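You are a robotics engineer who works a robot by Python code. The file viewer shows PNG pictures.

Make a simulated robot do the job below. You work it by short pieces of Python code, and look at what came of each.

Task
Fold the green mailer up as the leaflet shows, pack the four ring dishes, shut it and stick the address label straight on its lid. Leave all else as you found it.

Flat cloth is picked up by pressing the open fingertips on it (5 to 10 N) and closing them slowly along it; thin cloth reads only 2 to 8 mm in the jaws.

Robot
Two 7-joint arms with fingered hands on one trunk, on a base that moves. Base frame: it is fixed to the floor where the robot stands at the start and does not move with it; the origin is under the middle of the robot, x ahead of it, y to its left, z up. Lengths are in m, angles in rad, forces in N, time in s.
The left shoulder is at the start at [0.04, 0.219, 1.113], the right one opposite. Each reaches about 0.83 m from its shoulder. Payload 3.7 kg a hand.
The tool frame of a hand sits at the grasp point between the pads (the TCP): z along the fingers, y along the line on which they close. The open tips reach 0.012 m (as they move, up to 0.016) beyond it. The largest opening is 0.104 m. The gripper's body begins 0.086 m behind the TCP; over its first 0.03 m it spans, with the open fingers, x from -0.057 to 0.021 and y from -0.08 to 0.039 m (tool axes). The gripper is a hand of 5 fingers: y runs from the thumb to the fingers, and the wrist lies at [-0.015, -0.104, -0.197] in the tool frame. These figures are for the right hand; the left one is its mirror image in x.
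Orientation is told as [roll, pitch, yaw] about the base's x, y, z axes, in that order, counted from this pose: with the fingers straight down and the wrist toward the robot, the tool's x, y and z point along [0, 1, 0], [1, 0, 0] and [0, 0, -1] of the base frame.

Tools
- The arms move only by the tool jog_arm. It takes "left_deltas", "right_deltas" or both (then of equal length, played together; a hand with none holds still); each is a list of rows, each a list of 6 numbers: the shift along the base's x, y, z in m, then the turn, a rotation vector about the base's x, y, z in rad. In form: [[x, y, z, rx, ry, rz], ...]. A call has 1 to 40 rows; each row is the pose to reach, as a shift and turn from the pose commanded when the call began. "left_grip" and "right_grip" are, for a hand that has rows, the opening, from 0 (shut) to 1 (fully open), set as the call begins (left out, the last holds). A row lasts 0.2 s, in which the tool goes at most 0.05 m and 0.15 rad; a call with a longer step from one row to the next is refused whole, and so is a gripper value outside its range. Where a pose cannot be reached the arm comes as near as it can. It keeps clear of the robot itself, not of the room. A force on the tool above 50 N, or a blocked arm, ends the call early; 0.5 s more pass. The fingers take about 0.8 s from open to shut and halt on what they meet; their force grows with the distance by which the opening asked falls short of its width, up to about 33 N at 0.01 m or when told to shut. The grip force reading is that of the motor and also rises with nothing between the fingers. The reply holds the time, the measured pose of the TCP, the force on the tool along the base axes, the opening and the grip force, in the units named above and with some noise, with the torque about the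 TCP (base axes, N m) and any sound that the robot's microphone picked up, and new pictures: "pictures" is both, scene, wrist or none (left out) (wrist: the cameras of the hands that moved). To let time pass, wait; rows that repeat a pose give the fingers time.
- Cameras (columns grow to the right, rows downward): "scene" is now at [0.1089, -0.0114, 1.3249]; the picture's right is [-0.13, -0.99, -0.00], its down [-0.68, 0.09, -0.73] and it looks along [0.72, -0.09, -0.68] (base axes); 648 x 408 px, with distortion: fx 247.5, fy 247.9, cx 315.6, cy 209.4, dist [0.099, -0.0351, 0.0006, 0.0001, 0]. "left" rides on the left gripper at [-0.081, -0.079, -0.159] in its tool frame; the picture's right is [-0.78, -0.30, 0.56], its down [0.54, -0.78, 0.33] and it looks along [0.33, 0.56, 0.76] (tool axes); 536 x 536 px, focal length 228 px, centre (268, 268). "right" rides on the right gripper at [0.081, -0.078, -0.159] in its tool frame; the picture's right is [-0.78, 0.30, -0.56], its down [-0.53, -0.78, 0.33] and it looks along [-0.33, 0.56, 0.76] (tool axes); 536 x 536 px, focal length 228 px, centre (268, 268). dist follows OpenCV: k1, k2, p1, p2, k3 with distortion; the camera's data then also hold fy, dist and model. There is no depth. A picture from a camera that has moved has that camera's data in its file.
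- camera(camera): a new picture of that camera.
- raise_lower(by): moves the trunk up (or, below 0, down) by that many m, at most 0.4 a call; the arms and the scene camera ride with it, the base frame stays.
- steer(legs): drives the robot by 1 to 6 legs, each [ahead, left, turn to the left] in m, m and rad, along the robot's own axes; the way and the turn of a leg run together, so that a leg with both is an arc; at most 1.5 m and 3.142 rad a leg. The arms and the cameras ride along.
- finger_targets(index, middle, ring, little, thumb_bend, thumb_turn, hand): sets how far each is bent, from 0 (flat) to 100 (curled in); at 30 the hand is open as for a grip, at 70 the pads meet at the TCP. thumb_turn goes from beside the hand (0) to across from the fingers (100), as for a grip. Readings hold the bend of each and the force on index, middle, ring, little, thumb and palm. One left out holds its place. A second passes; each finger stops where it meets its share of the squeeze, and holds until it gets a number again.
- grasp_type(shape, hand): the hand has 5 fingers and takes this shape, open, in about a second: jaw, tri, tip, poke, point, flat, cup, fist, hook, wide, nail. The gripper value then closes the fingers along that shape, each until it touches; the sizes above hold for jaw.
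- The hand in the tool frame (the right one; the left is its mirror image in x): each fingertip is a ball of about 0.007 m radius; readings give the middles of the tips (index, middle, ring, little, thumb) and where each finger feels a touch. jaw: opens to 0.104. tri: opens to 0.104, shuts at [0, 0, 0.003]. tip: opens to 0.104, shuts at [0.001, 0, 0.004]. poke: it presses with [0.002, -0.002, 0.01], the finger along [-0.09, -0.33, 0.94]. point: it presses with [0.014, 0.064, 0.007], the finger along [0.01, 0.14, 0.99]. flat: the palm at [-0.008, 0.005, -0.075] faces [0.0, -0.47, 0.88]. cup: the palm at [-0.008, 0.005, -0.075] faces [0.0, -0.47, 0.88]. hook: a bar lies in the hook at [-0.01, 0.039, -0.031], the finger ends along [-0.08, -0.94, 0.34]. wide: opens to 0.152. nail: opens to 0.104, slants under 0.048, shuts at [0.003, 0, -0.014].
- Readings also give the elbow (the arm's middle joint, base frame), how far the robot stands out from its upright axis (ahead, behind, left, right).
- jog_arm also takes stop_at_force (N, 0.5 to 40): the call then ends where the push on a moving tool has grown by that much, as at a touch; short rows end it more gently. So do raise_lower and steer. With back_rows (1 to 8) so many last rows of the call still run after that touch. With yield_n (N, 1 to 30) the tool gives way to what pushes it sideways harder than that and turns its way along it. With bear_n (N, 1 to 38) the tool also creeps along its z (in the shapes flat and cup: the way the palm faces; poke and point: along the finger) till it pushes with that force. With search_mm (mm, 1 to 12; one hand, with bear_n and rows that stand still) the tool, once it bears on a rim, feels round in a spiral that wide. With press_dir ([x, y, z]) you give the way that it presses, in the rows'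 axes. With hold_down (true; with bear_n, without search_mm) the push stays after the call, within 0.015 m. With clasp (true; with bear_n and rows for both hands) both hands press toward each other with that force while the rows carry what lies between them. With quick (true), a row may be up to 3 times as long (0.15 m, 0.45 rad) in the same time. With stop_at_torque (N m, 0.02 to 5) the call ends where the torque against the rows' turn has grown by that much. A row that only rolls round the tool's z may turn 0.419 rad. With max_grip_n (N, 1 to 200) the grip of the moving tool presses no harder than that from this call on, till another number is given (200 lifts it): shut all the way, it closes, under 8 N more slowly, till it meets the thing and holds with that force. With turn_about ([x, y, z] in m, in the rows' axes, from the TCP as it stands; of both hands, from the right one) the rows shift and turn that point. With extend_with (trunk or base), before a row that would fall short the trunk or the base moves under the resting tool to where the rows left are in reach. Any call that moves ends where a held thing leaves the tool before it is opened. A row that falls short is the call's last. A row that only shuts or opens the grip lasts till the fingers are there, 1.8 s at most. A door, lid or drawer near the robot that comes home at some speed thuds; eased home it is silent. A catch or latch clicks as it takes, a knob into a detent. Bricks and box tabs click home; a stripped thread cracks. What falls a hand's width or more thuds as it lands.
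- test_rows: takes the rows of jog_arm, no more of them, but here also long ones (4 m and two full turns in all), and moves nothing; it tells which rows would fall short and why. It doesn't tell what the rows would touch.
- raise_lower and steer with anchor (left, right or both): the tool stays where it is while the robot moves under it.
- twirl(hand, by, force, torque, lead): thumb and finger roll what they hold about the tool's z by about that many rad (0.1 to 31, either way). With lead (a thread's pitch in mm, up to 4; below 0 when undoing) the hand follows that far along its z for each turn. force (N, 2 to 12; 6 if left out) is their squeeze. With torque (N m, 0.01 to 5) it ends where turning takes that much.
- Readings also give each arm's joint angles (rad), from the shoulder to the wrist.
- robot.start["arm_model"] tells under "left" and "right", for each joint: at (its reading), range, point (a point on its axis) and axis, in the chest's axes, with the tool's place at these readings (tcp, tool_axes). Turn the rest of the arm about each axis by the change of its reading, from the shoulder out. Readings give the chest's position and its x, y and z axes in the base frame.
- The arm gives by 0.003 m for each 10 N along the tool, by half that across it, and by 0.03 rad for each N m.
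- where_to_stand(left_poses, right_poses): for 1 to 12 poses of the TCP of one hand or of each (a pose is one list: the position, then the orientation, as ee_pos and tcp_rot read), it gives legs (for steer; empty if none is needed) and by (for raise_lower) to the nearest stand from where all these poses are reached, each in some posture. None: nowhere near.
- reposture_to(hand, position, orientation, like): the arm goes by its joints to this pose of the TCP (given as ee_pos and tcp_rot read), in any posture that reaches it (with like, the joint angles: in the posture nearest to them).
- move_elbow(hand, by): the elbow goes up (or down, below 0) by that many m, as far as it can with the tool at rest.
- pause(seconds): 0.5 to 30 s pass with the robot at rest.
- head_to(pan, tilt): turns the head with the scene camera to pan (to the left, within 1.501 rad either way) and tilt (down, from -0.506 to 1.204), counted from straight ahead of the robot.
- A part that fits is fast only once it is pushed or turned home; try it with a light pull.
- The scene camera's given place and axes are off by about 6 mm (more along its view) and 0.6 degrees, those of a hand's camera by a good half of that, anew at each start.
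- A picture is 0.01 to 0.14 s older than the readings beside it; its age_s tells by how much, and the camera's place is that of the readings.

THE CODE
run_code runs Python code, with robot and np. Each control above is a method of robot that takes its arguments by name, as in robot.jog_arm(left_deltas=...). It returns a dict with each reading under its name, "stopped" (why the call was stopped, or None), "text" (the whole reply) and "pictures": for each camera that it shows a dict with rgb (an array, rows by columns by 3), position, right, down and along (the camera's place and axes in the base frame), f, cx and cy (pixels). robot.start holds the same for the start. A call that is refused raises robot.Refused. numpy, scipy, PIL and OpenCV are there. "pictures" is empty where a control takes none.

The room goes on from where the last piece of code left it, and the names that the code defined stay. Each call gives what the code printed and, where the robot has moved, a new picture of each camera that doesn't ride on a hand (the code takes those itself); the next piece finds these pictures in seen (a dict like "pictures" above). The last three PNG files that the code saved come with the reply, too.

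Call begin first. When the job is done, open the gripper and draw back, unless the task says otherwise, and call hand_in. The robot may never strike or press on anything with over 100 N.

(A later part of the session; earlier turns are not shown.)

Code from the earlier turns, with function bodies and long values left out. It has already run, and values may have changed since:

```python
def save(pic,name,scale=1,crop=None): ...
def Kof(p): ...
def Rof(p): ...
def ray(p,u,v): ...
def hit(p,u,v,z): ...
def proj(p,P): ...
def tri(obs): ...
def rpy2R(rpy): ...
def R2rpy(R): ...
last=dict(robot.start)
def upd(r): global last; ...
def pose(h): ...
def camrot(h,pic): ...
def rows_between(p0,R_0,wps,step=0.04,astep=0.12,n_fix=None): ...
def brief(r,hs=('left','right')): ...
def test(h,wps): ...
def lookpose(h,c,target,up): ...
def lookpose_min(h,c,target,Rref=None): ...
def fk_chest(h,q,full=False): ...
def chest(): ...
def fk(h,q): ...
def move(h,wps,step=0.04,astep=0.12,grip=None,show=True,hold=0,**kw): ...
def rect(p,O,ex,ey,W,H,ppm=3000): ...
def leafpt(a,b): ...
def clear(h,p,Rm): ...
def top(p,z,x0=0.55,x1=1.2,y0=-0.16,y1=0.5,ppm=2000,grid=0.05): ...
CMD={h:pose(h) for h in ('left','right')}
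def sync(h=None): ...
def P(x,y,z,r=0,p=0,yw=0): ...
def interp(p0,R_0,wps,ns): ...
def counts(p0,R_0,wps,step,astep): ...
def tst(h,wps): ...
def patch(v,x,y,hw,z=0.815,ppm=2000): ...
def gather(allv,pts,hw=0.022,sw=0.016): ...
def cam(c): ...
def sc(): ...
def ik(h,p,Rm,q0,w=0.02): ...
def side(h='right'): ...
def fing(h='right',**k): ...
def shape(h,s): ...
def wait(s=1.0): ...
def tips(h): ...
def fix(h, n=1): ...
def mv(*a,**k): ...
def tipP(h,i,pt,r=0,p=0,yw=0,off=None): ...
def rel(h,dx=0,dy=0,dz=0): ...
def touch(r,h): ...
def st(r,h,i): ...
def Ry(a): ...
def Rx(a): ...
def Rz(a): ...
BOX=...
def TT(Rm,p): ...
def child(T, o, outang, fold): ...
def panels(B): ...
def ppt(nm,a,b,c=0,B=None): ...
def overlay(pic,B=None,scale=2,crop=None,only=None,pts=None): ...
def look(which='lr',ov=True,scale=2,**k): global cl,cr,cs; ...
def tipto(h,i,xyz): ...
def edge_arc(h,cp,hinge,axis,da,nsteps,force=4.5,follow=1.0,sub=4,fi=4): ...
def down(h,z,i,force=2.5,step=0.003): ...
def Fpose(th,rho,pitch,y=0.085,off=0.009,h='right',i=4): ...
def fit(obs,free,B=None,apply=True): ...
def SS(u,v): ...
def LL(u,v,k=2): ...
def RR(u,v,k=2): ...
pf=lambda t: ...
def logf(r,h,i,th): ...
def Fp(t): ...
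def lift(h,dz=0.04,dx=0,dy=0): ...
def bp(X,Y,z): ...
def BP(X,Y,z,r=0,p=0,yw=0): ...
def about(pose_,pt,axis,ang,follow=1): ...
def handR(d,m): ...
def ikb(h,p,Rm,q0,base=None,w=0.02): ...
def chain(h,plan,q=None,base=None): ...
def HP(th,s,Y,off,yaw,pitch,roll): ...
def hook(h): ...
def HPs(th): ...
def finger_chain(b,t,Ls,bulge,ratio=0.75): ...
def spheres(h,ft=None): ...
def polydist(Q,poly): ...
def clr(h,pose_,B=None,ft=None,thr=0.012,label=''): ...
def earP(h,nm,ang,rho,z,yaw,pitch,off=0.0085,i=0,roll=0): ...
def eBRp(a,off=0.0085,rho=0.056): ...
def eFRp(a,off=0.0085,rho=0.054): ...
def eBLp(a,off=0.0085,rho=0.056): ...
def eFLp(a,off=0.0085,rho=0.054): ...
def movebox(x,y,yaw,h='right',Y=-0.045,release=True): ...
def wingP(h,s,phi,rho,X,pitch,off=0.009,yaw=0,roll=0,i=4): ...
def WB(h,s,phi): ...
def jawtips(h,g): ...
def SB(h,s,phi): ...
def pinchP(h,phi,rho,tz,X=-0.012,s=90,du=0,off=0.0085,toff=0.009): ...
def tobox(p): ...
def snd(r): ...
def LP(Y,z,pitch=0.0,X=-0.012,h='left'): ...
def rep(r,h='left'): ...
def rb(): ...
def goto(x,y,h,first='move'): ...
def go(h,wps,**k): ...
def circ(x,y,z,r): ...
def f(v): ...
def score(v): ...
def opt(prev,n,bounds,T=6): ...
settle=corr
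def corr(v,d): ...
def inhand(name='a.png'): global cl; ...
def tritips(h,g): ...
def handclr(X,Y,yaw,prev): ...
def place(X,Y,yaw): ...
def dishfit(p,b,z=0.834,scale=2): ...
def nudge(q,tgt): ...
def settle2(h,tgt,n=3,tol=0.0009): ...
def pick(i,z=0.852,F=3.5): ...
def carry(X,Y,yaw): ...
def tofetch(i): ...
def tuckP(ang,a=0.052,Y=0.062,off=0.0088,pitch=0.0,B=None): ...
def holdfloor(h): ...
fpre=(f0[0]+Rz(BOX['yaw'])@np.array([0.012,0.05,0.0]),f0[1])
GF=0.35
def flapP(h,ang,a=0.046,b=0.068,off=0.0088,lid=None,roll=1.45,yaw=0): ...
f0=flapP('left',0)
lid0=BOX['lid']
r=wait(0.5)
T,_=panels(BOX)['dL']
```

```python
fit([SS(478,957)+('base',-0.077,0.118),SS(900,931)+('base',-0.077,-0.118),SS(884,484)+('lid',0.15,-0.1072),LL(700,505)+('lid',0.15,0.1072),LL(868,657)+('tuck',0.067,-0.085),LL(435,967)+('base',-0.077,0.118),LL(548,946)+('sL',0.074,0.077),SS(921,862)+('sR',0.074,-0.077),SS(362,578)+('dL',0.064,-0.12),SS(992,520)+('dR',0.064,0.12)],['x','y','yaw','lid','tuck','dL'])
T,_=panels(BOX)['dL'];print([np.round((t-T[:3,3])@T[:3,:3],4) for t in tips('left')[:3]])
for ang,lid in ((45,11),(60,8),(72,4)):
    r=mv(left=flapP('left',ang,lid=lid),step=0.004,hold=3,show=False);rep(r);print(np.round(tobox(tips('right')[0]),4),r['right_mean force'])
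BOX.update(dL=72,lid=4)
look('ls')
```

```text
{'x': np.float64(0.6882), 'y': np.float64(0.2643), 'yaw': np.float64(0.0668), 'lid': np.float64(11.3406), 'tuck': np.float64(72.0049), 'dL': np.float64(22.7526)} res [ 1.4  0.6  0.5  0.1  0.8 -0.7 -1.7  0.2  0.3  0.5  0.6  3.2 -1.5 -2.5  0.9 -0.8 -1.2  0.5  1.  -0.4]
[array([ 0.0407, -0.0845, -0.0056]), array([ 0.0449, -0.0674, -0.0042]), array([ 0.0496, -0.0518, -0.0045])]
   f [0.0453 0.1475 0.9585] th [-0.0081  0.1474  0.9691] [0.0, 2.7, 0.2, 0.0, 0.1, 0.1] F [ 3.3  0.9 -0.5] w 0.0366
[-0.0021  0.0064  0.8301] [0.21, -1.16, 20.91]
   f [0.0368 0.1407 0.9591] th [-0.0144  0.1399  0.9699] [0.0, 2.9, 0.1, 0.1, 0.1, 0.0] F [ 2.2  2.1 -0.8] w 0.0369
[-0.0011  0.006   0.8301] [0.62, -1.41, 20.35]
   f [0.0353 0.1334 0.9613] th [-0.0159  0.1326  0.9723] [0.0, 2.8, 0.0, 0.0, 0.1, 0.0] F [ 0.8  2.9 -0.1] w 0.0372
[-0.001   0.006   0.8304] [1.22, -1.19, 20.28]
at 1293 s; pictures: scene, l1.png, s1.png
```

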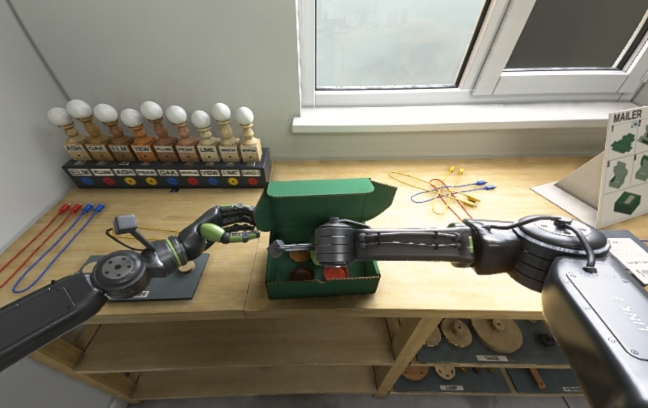

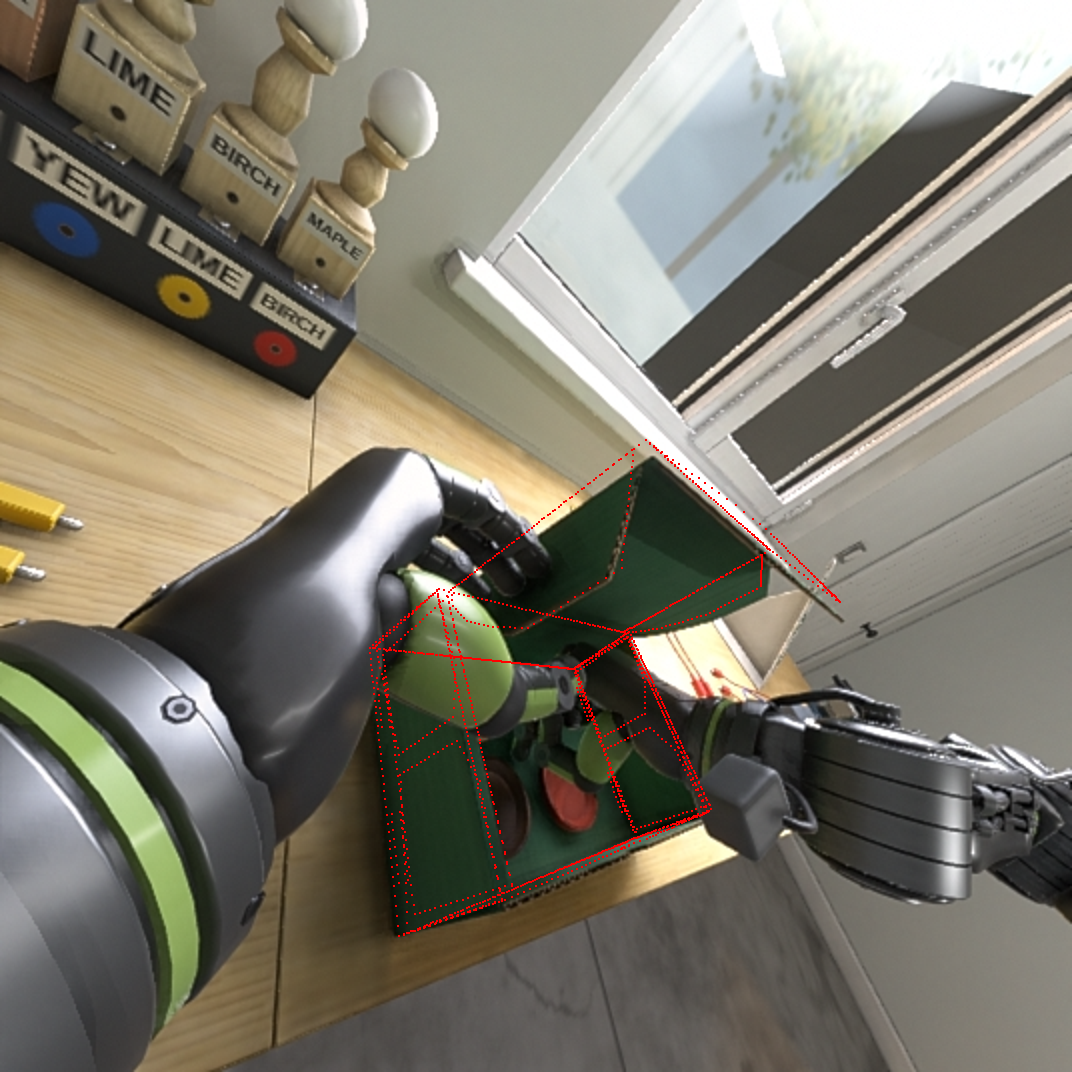

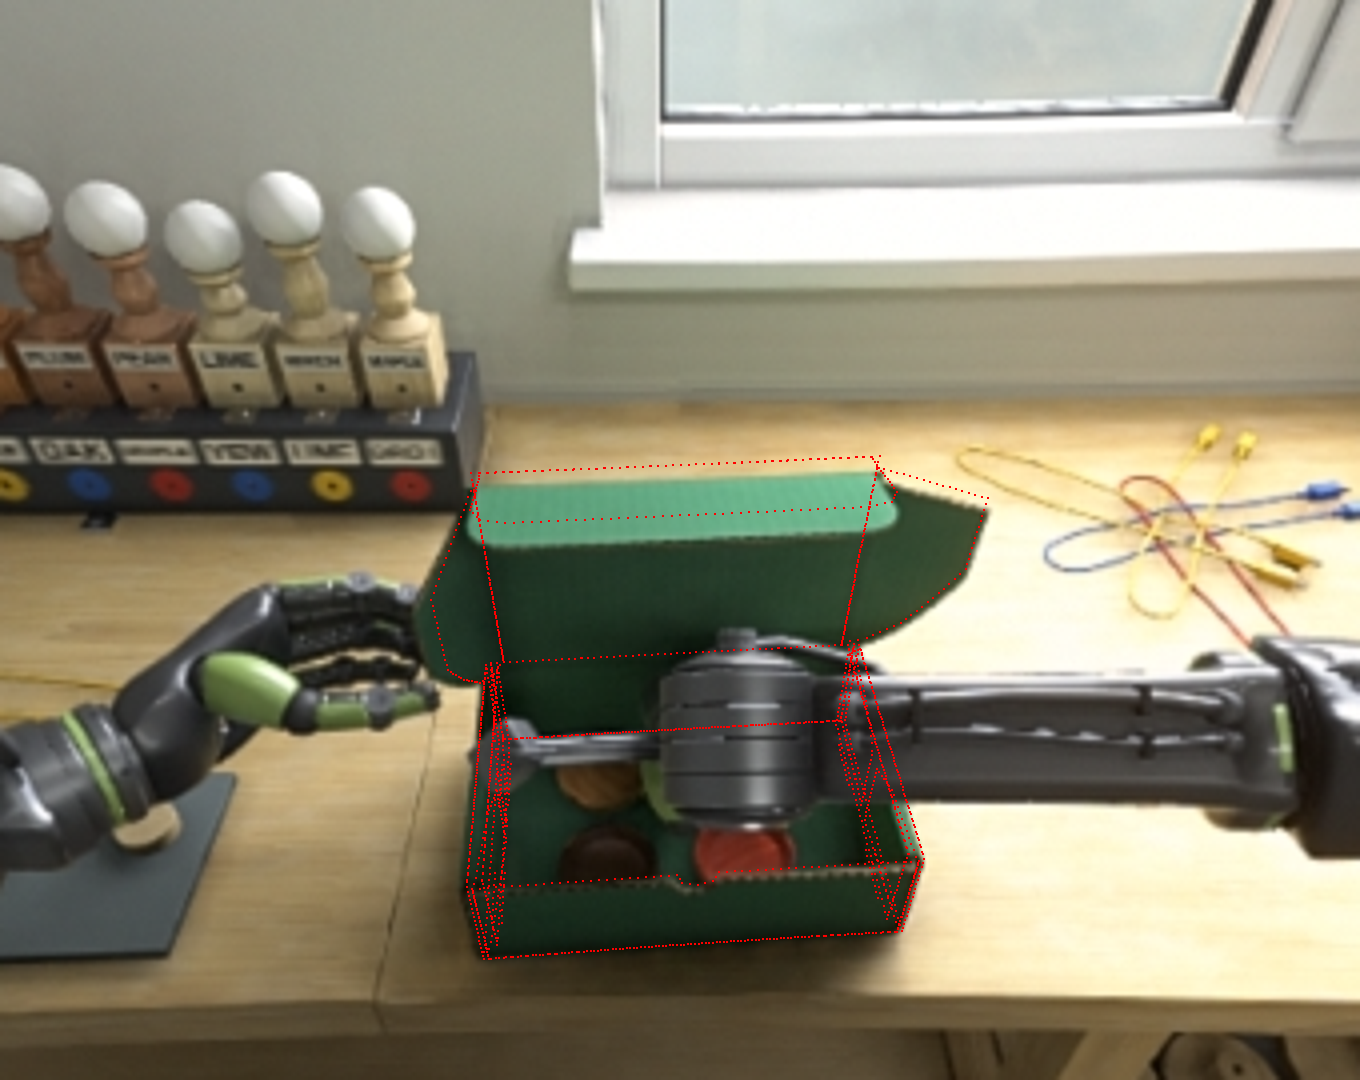

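```python
for ang,lid in ((81,4),(89,2)):
    r=mv(left=flapP('left',ang,lid=lid),step=0.004,hold=3,show=False);rep(r)
BOX.update(dL=88,lid=3)
look('s');import shutil;shutil.copy('s1.png','a.png')
r=mv(left=[flapP('left',a,lid=0) for a in (75,55)],step=0.006,show=False)
p=CMD['left'][0];r=mv(left=(p+Rz(BOX['yaw'])@np.array([0.0,0.05,0.02]),CMD['left'][1]),step=0.012,hold=1,show=False)
BOX.update(dL=62,lid=-2)
look('ls')
```

```text
f [0.0341 0.1269 0.9628] th [-0.0189  0.1251  0.9733] [2.2, 0.1, 0.0, 0.1, 0.1, 0.0] F [ 0.9  2.9 -1. ] w 0.0354
   f [0.0328 0.1209 0.9641] th [-0.0202  0.1192  0.9746] [2.6, 0.0, 0.1, 0.0, 0.0, 0.1] F [ 0.8  2.5 -0.3] w 0.0361
at 1300 s; pictures: scene, a.png, l1.png, s1.png
```

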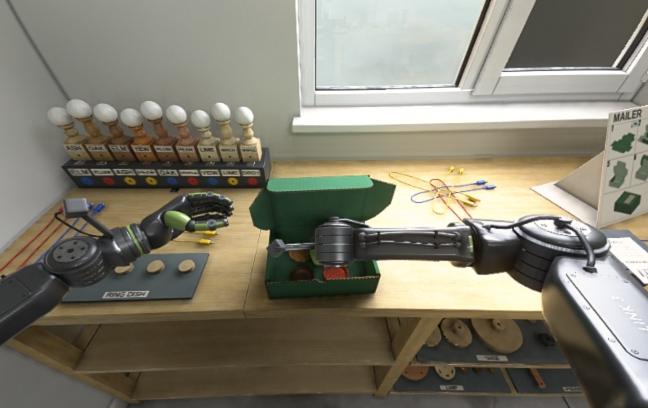

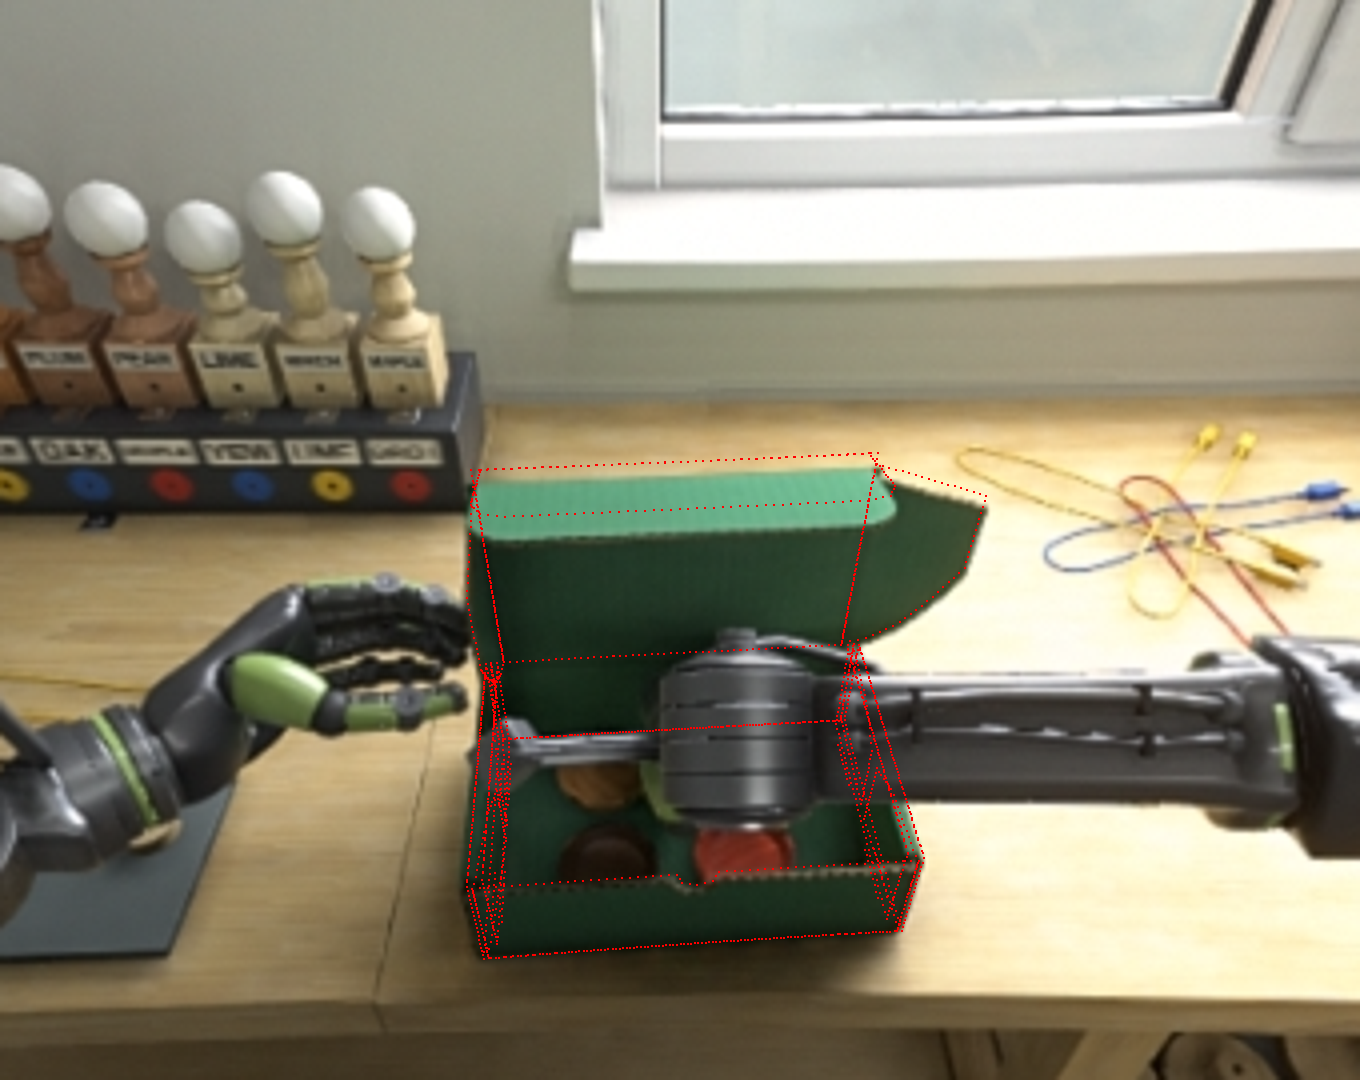

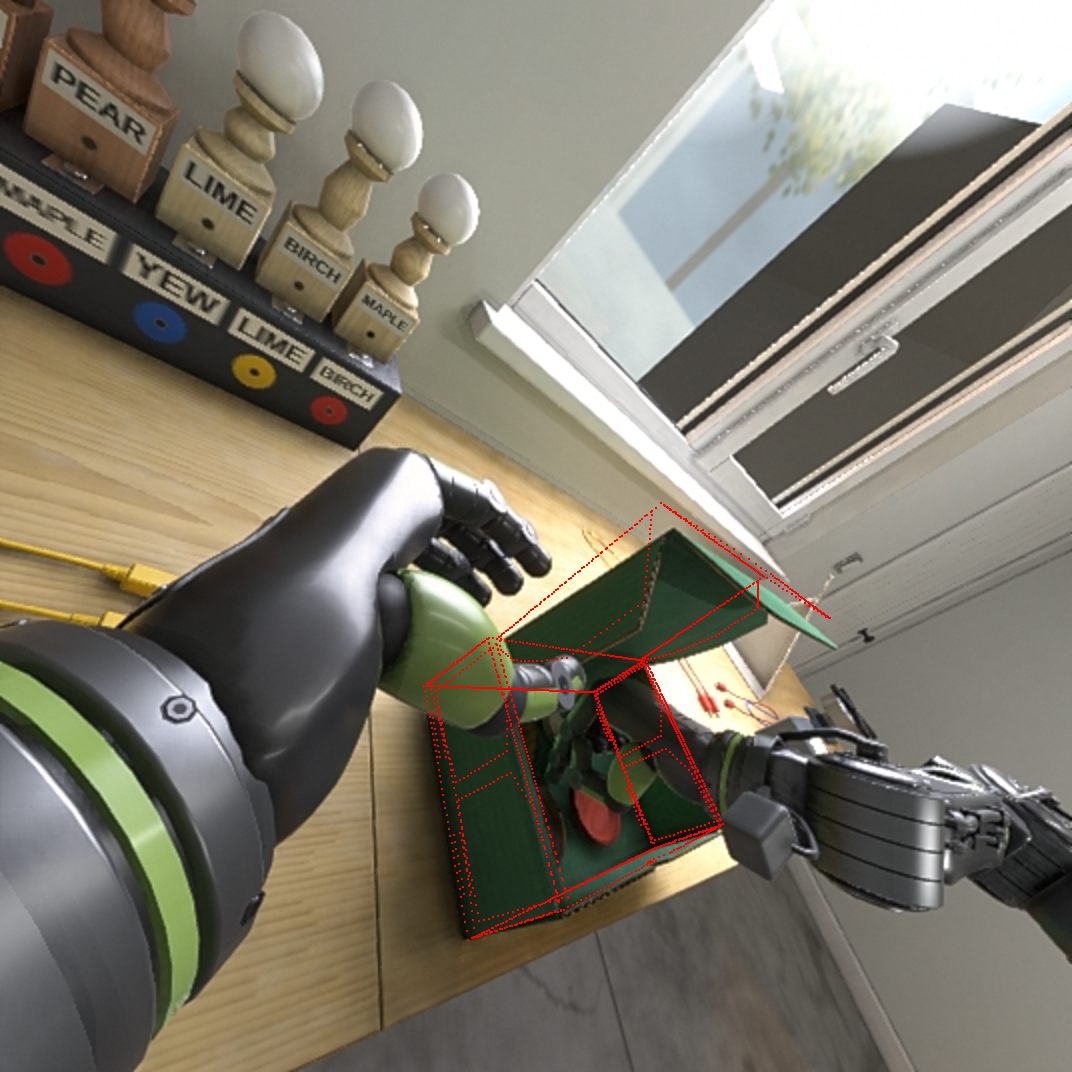

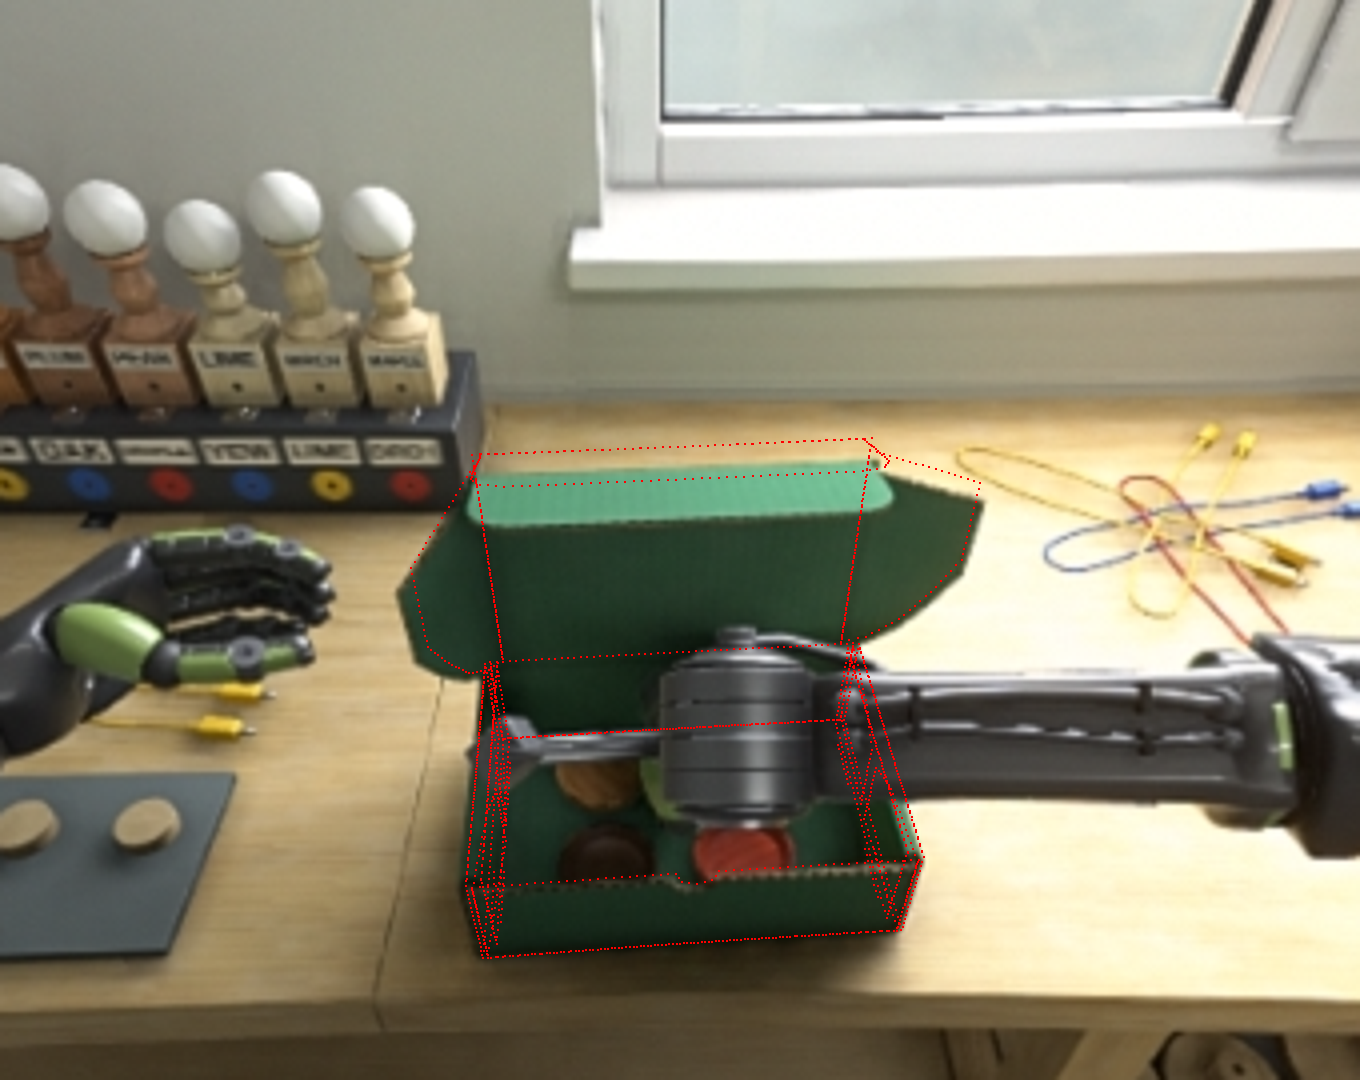

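```python
fit([SS(875,461)+('lid',0.15,-0.1072),LL(675,529)+('lid',0.15,0.1072),LL(836,647)+('tuck',0.067,-0.085),SS(397,592)+('dL',0.064,-0.12),SS(984,502)+('dR',0.064,0.12),LL(640,627)+('dL',0.064,-0.12),SS(860,511)+('tuck',0.067,-0.085)],['lid','tuck','dL'])
lift('right',0.05)
go('right',[BP(-0.03,0.0,0.93),BP(-0.08,-0.12,0.97),BP(-0.05,-0.27,1.0,0.6,0,0)],step=0.025,show=False)
shape('right','jaw')
go('left',[BP(-0.05,0.22,1.0,-0.7,-0.2,-0.3)],step=0.02,show=False)
shape('left','poke');wait(1.0)
def pokeP(X,Y,z,pitch=-0.3,yaw=-0.65):
    Rm=Rz(BOX['yaw'])@rpy2R([0,pitch,yaw]);return (bp(X,Y,z)-Rm@np.array([-0.003,-0.0016,0.0025]),Rm)
wayL=[pokeP(-0.07,0.10,0.96),pokeP(-0.02,0.01,0.93),pokeP(0.004,0.004,0.845)]
for ps in wayL+[pokeP(0.004,0.004,0.8305)]:
    B=dict(BOX);B['lid']=18;B['dR']=90;clr('left',ps,B,thr=0.025)
tst('left',wayL)
look('s')
```

```text
{'lid': np.float64(4.9434), 'tuck': np.float64(72.7757), 'dL': np.float64(56.7294)} res [ 1.2 -0.8  0.4 -1.3  0.3  0.2  0.8  0.4  1.1 -0.6 -0.7  0.1  2.4  0.4]
right jaw [[0.0064, 0.0575, 0.0032], [-0.0109, 0.0555, 0.0036], [-0.0269, 0.0533, 0.0023], [-0.0436, 0.0489, -0.0147], [0.0009, -0.0568, 0.0015]] [32.0, 32.0, 35.0, 40.0, 35.0, 98.0]
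left poke [[-0.0019, 0.0049, 0.0039], [0.0089, -0.0034, -0.0406], [0.0252, -0.0071, -0.0509], [0.039, -0.0096, -0.057], [-0.0106, 0.0021, -0.0391]] [69.0, 90.0, 92.0, 93.0, 100.0, 95.0]
 ['tuck-mid1 14', 'tuck-palm 19', 'tuck-ring1 19']
 ['lid-palm 23', 'tuck-palm -10', 'tuck-lit1 4', 'tuck-ring1 6']
 ['base-idx3 15', 'F-th1 19', 'F-th2 22', 'lid-palm 24', 'table-idx3 19']
 ['base-idx3 0', 'base-idx2 18', 'base-th2 20', 'F-th1 18', 'F-th2 22', 'table-idx3 4']
every row is in reach
at 1312 s; pictures: scene, s1.png
```

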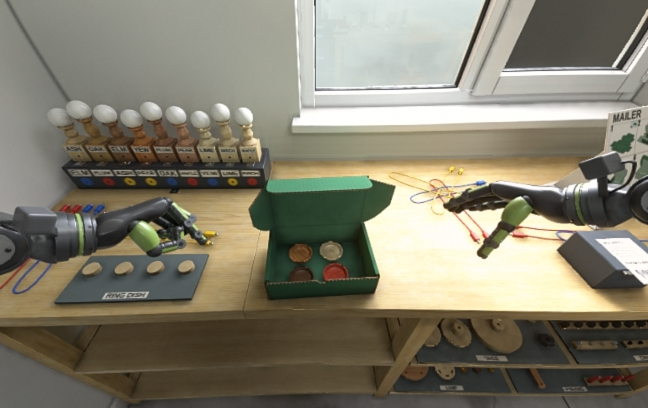

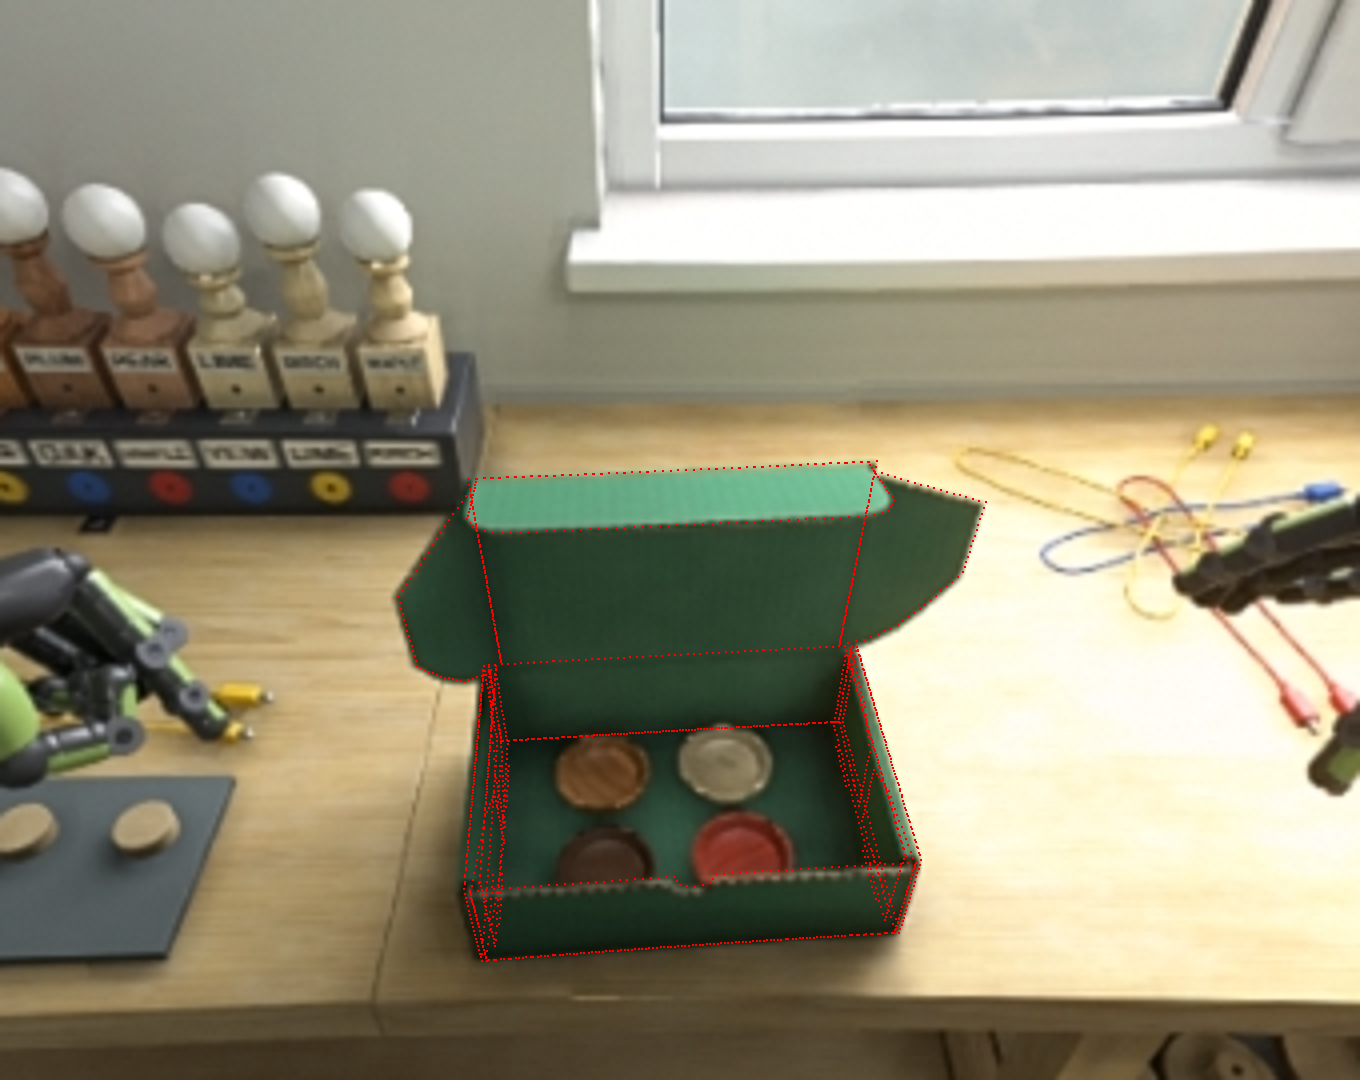

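```python
pp=[pokeP(-0.115,0.06,0.93,-0.6,-0.3),pokeP(-0.105,0.012,0.85,-0.7,-0.2)]
clr('left',pokeP(-0.086,0.012,0.85,-0.7,-0.2),thr=0.02)
go('left',pp,step=0.02,hold=1,show=False)
r=mv(left=pokeP(-0.061,0.012,0.85,-0.7,-0.2),step=0.004,hold=1,show=False,stop_at_force=4);print(r['stopped'],r['left_finger forces'])
r=mv(left=[pokeP(-0.085,0.012,0.86,-0.7,-0.2),pokeP(-0.10,0.12,0.96,-0.5,-0.5)],step=0.02,hold=1,show=False)
BOX['x']+=0.025
look('ls')
```

```text
['F-mid2 -3', 'F-idx3 -3', 'F-idx2 -2', 'table-idx3 25']
Traceback (most recent call last):
  File "code157", line 3, in <module>
    go('left',pp,step=0.02,hold=1,show=False)
    ~~^^^^^^^^^^^^^^^^^^^^^^^^^^^^^^^^^^^^^^^
  File "code116", line 6, in go
    if not t.startswith('every row'): raise RuntimeError(t)
                                      ^^^^^^^^^^^^^^^^^^^^^
RuntimeError: left hand would fall short: row 3, 4, 5, 6, 7, 8 (row 3: joint 4 at its end (1 is at the shoulder); short by 0.029 m and 0.122 rad; another posture of the arm reaches the last pose; with extend_with the robot looks for a place from which the rows are in reach)
at 1312 s; pictures: scene
```

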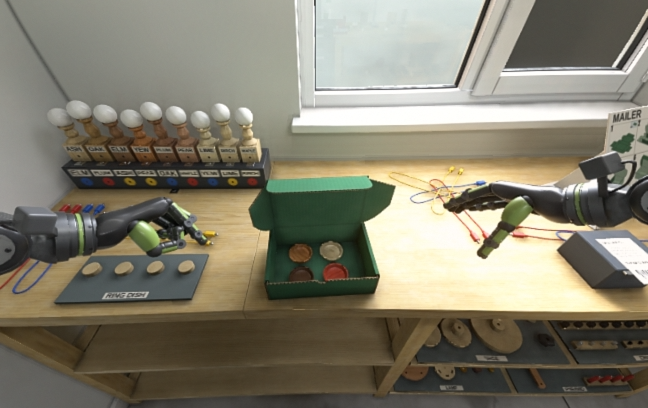

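```python
wayL=[pokeP(-0.06,0.10,0.95),pokeP(-0.035,0.02,0.915),pokeP(0.004,0.004,0.845)]
for ps in wayL: clr('left',ps,thr=0.02)
go('left',wayL,step=0.015,hold=1,show=False,stop_at_force=5);print(settle('left'))
down('left',0.822,0,force=3)
r=mv(left=CMD['left'],hold=8,bear_n=18,hold_down=True,show=False);print(np.round(tobox(tips('left')[0]),4),r['left_mean force'],r['left_finger forces'],np.round(r['left_fingertips'][0],4))
f0=flapP('right',3);fw=Rz(BOX['yaw'])@np.array([1.,0,0]);lf=Rz(BOX['yaw'])@np.array([0,1.,0])
fpre=(f0[0]+0.010*fw-0.06*lf,f0[1])
tst('right',[fpre]+[flapP('right',a) for a in (0,30,60,92)])
go('right',fpre,rg=GF,step=0.02,astep=0.1,hold=2,show=False);print(settle('right'),last['right_elbow'])
r=mv(right=(f0[0]+0.010*fw,f0[1]),step=0.01,hold=1,show=False);rep(r,'right')
print(np.round(tobox(tips('left')[0]),4),r['left_mean force'],np.round(r['left_fingertips'][0],4))
look('rs')
```

```text
[]
 []
 ['base-idx3 15', 'F-th1 19', 'table-idx3 19']
[-0.0005  0.0006  0.0001]
  tip [0.6957 0.2664 0.8293] [0.7, 0.1, 0.1, 0.0, 0.0, 0.0] ['left_touch: [[-0.0039, 0.0017, 0.01], -, -, -, -]']
[0.0059 0.003  0.8281] [-0.42, 0.64, 14.79] [18.1, 0.0, 0.1, 0.0, 0.0, 0.0] [-0.0031 -0.0018  0.0029]
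every row is in reach
[-0.001  -0.0001 -0.0005] [0.3902, -0.2028, 1.0142]
   f [ 0.0892 -0.1552  0.9615] th [ 0.038  -0.1545  0.9728] [0.1, 0.0, 0.1, 0.0, 0.0, 0.0] F [-0.2  1.6  0.3] w 0.0354
Traceback (most recent call last):
  File "code158", line 11, in <module>
    print(np.round(tobox(tips('left')[0]),4),r['left_mean force'],np.round(r['left_fingertips'][0],4))
                                             ~^^^^^^^^^^^^^^^^^^^
KeyError: 'left_mean force'
at 1337 s; pictures: scene
```

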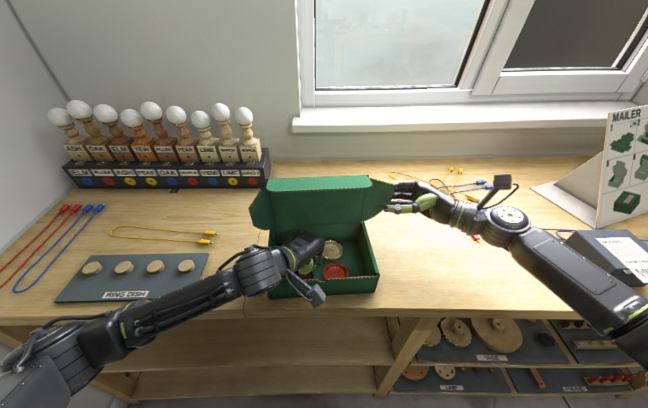

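```python
for ang,lid in ((3,5),(15,12),(28,16),(45,15),(60,13),(72,11)):
    r=mv(right=flapP('right',ang,lid=lid),step=0.004,hold=3,show=False);rep(r,'right')
print(np.round(tobox(tips('left')[0]),4),r.get('left_mean force'),np.round(r['left_fingertips'][0],4))
BOX.update(dR=70,lid=13)
look('rs')
```

```text
f [ 0.0808 -0.1542  0.9618] th [ 0.0295 -0.1535  0.9731] [0.1, 0.1, 0.0, 0.0, 0.0, 0.0] F [-0.1 -0.3  0.3] w 0.0354
   f [ 0.0636 -0.154   0.9594] th [ 0.0124 -0.1538  0.9709] [0.1, 1.0, 0.9, 0.0, 0.1, 0.1] F [1.7 0.4 0.4] w 0.0363
   f [ 0.0474 -0.1534  0.9551] th [-0.0037 -0.1522  0.9661] [0.1, 1.3, 1.3, 0.0, 0.0, 0.0] F [3.2 0.3 1. ] w 0.0359
   f [ 0.0389 -0.1476  0.9545] th [-0.0132 -0.1469  0.9648] [0.1, 3.0, 0.0, 0.0, 0.1, 0.0] F [ 3.  -1.2  1.1] w 0.0371
   f [ 0.0298 -0.1387  0.9523] th [-0.0203 -0.1378  0.9634] [0.0, 2.8, 0.0, 0.0, 0.0, 0.0] F [ 2.6 -1.7 -0.2] w 0.0359
   f [ 0.026  -0.1329  0.9535] th [-0.0241 -0.132   0.9648] [0.1, 2.7, 0.0, 0.0, 0.1, 0.0] F [ 1.7 -2.2  0.2] w 0.0359
[0.0074 0.0019 0.8278] [-6.35, 4.17, 19.14] [-0.0013  0.0021  0.0042]
at 1346 s; pictures: scene, r1.png, s1.png
```

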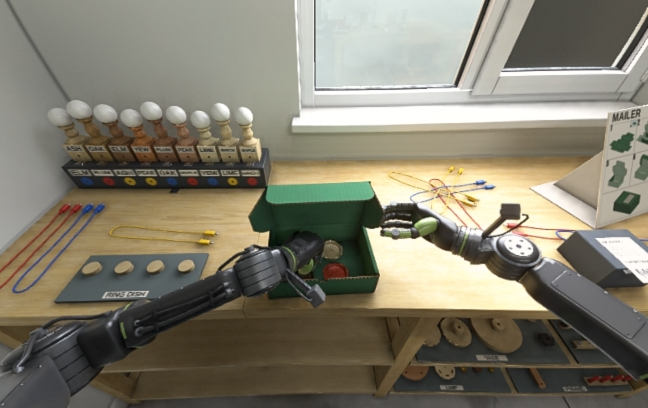

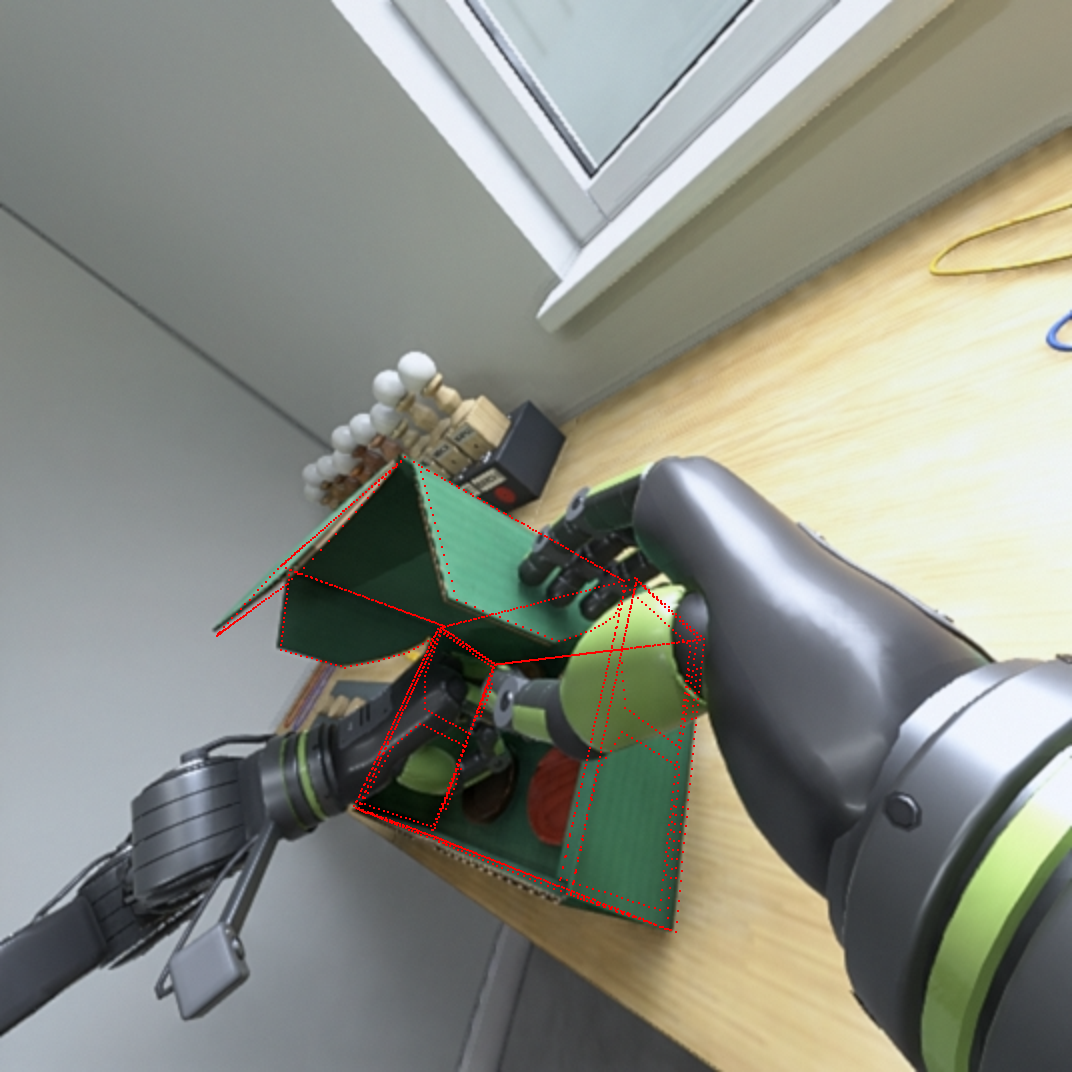

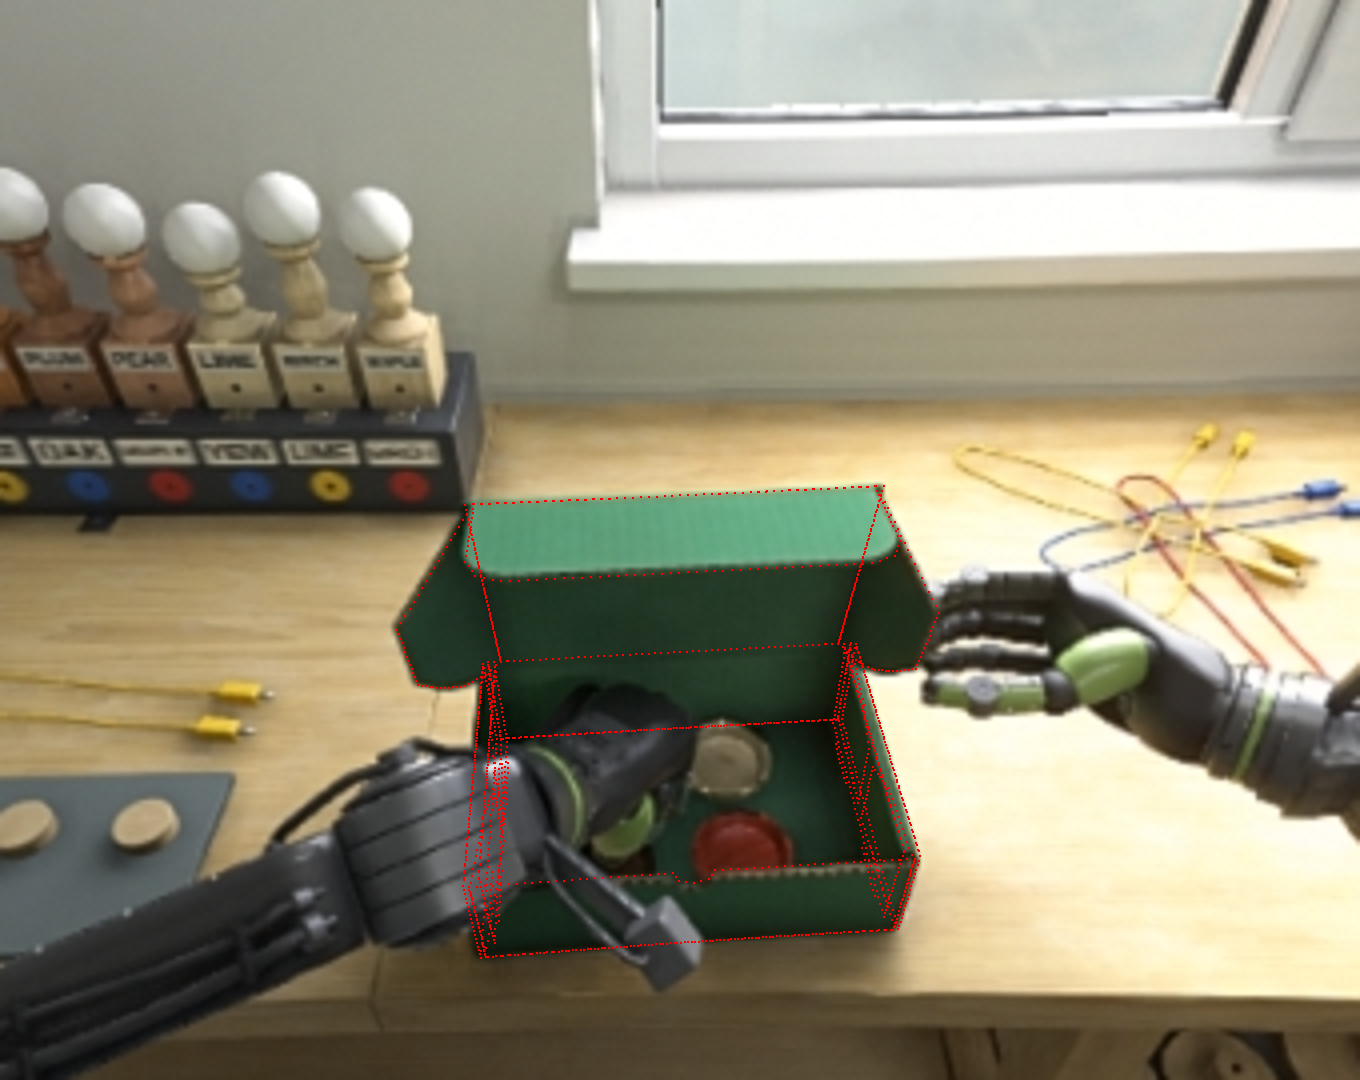

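```python
for ang,lid in ((80,11),(87,10)):
    r=mv(right=flapP('right',ang,lid=lid),step=0.004,hold=3,show=False);rep(r,'right')
r=mv(right=[flapP('right',a,lid=9) for a in (75,52)],step=0.006,show=False)
p=CMD['right'][0];r=mv(right=(p-0.06*lf+np.array([0,0,0.02]),CMD['right'][1]),step=0.012,hold=1,show=False)
BOX.update(dR=57,lid=8)
sync('left');lift('left',0.045,dx=-0.008)
wayL=[pokeP(-0.04,0.02,0.912),pokeP(-0.065,0.10,0.94),pokeP(-0.06,0.24,0.98)]
for ps in wayL: clr('left',ps,thr=0.02)
go('left',wayL,step=0.015,show=False,stop_at_force=5)
shape('left','jaw')
look('rs')
```

```text
f [ 0.0232 -0.1256  0.953 ] th [-0.0269 -0.1247  0.9641] [2.9, 0.0, 0.0, 0.0, 0.1, 0.0] F [ 1.1 -2.7  0.9] w 0.036
   f [ 0.0223 -0.1205  0.9537] th [-0.0277 -0.1197  0.965 ] [2.5, 0.1, 0.1, 0.0, 0.1, 0.0] F [ 1.8 -2.9 -0.2] w 0.0357
 []
 []
 []
left jaw [[-0.0055, 0.0538, 0.0038], [0.01, 0.0521, 0.0034], [0.0272, 0.0531, 0.0026], [0.0433, 0.047, -0.0155], [-0.001, -0.0558, 0.0022]] [33.0, 35.0, 35.0, 42.0, 35.0, 98.0]
at 1368 s; pictures: scene, r1.png, s1.png
```

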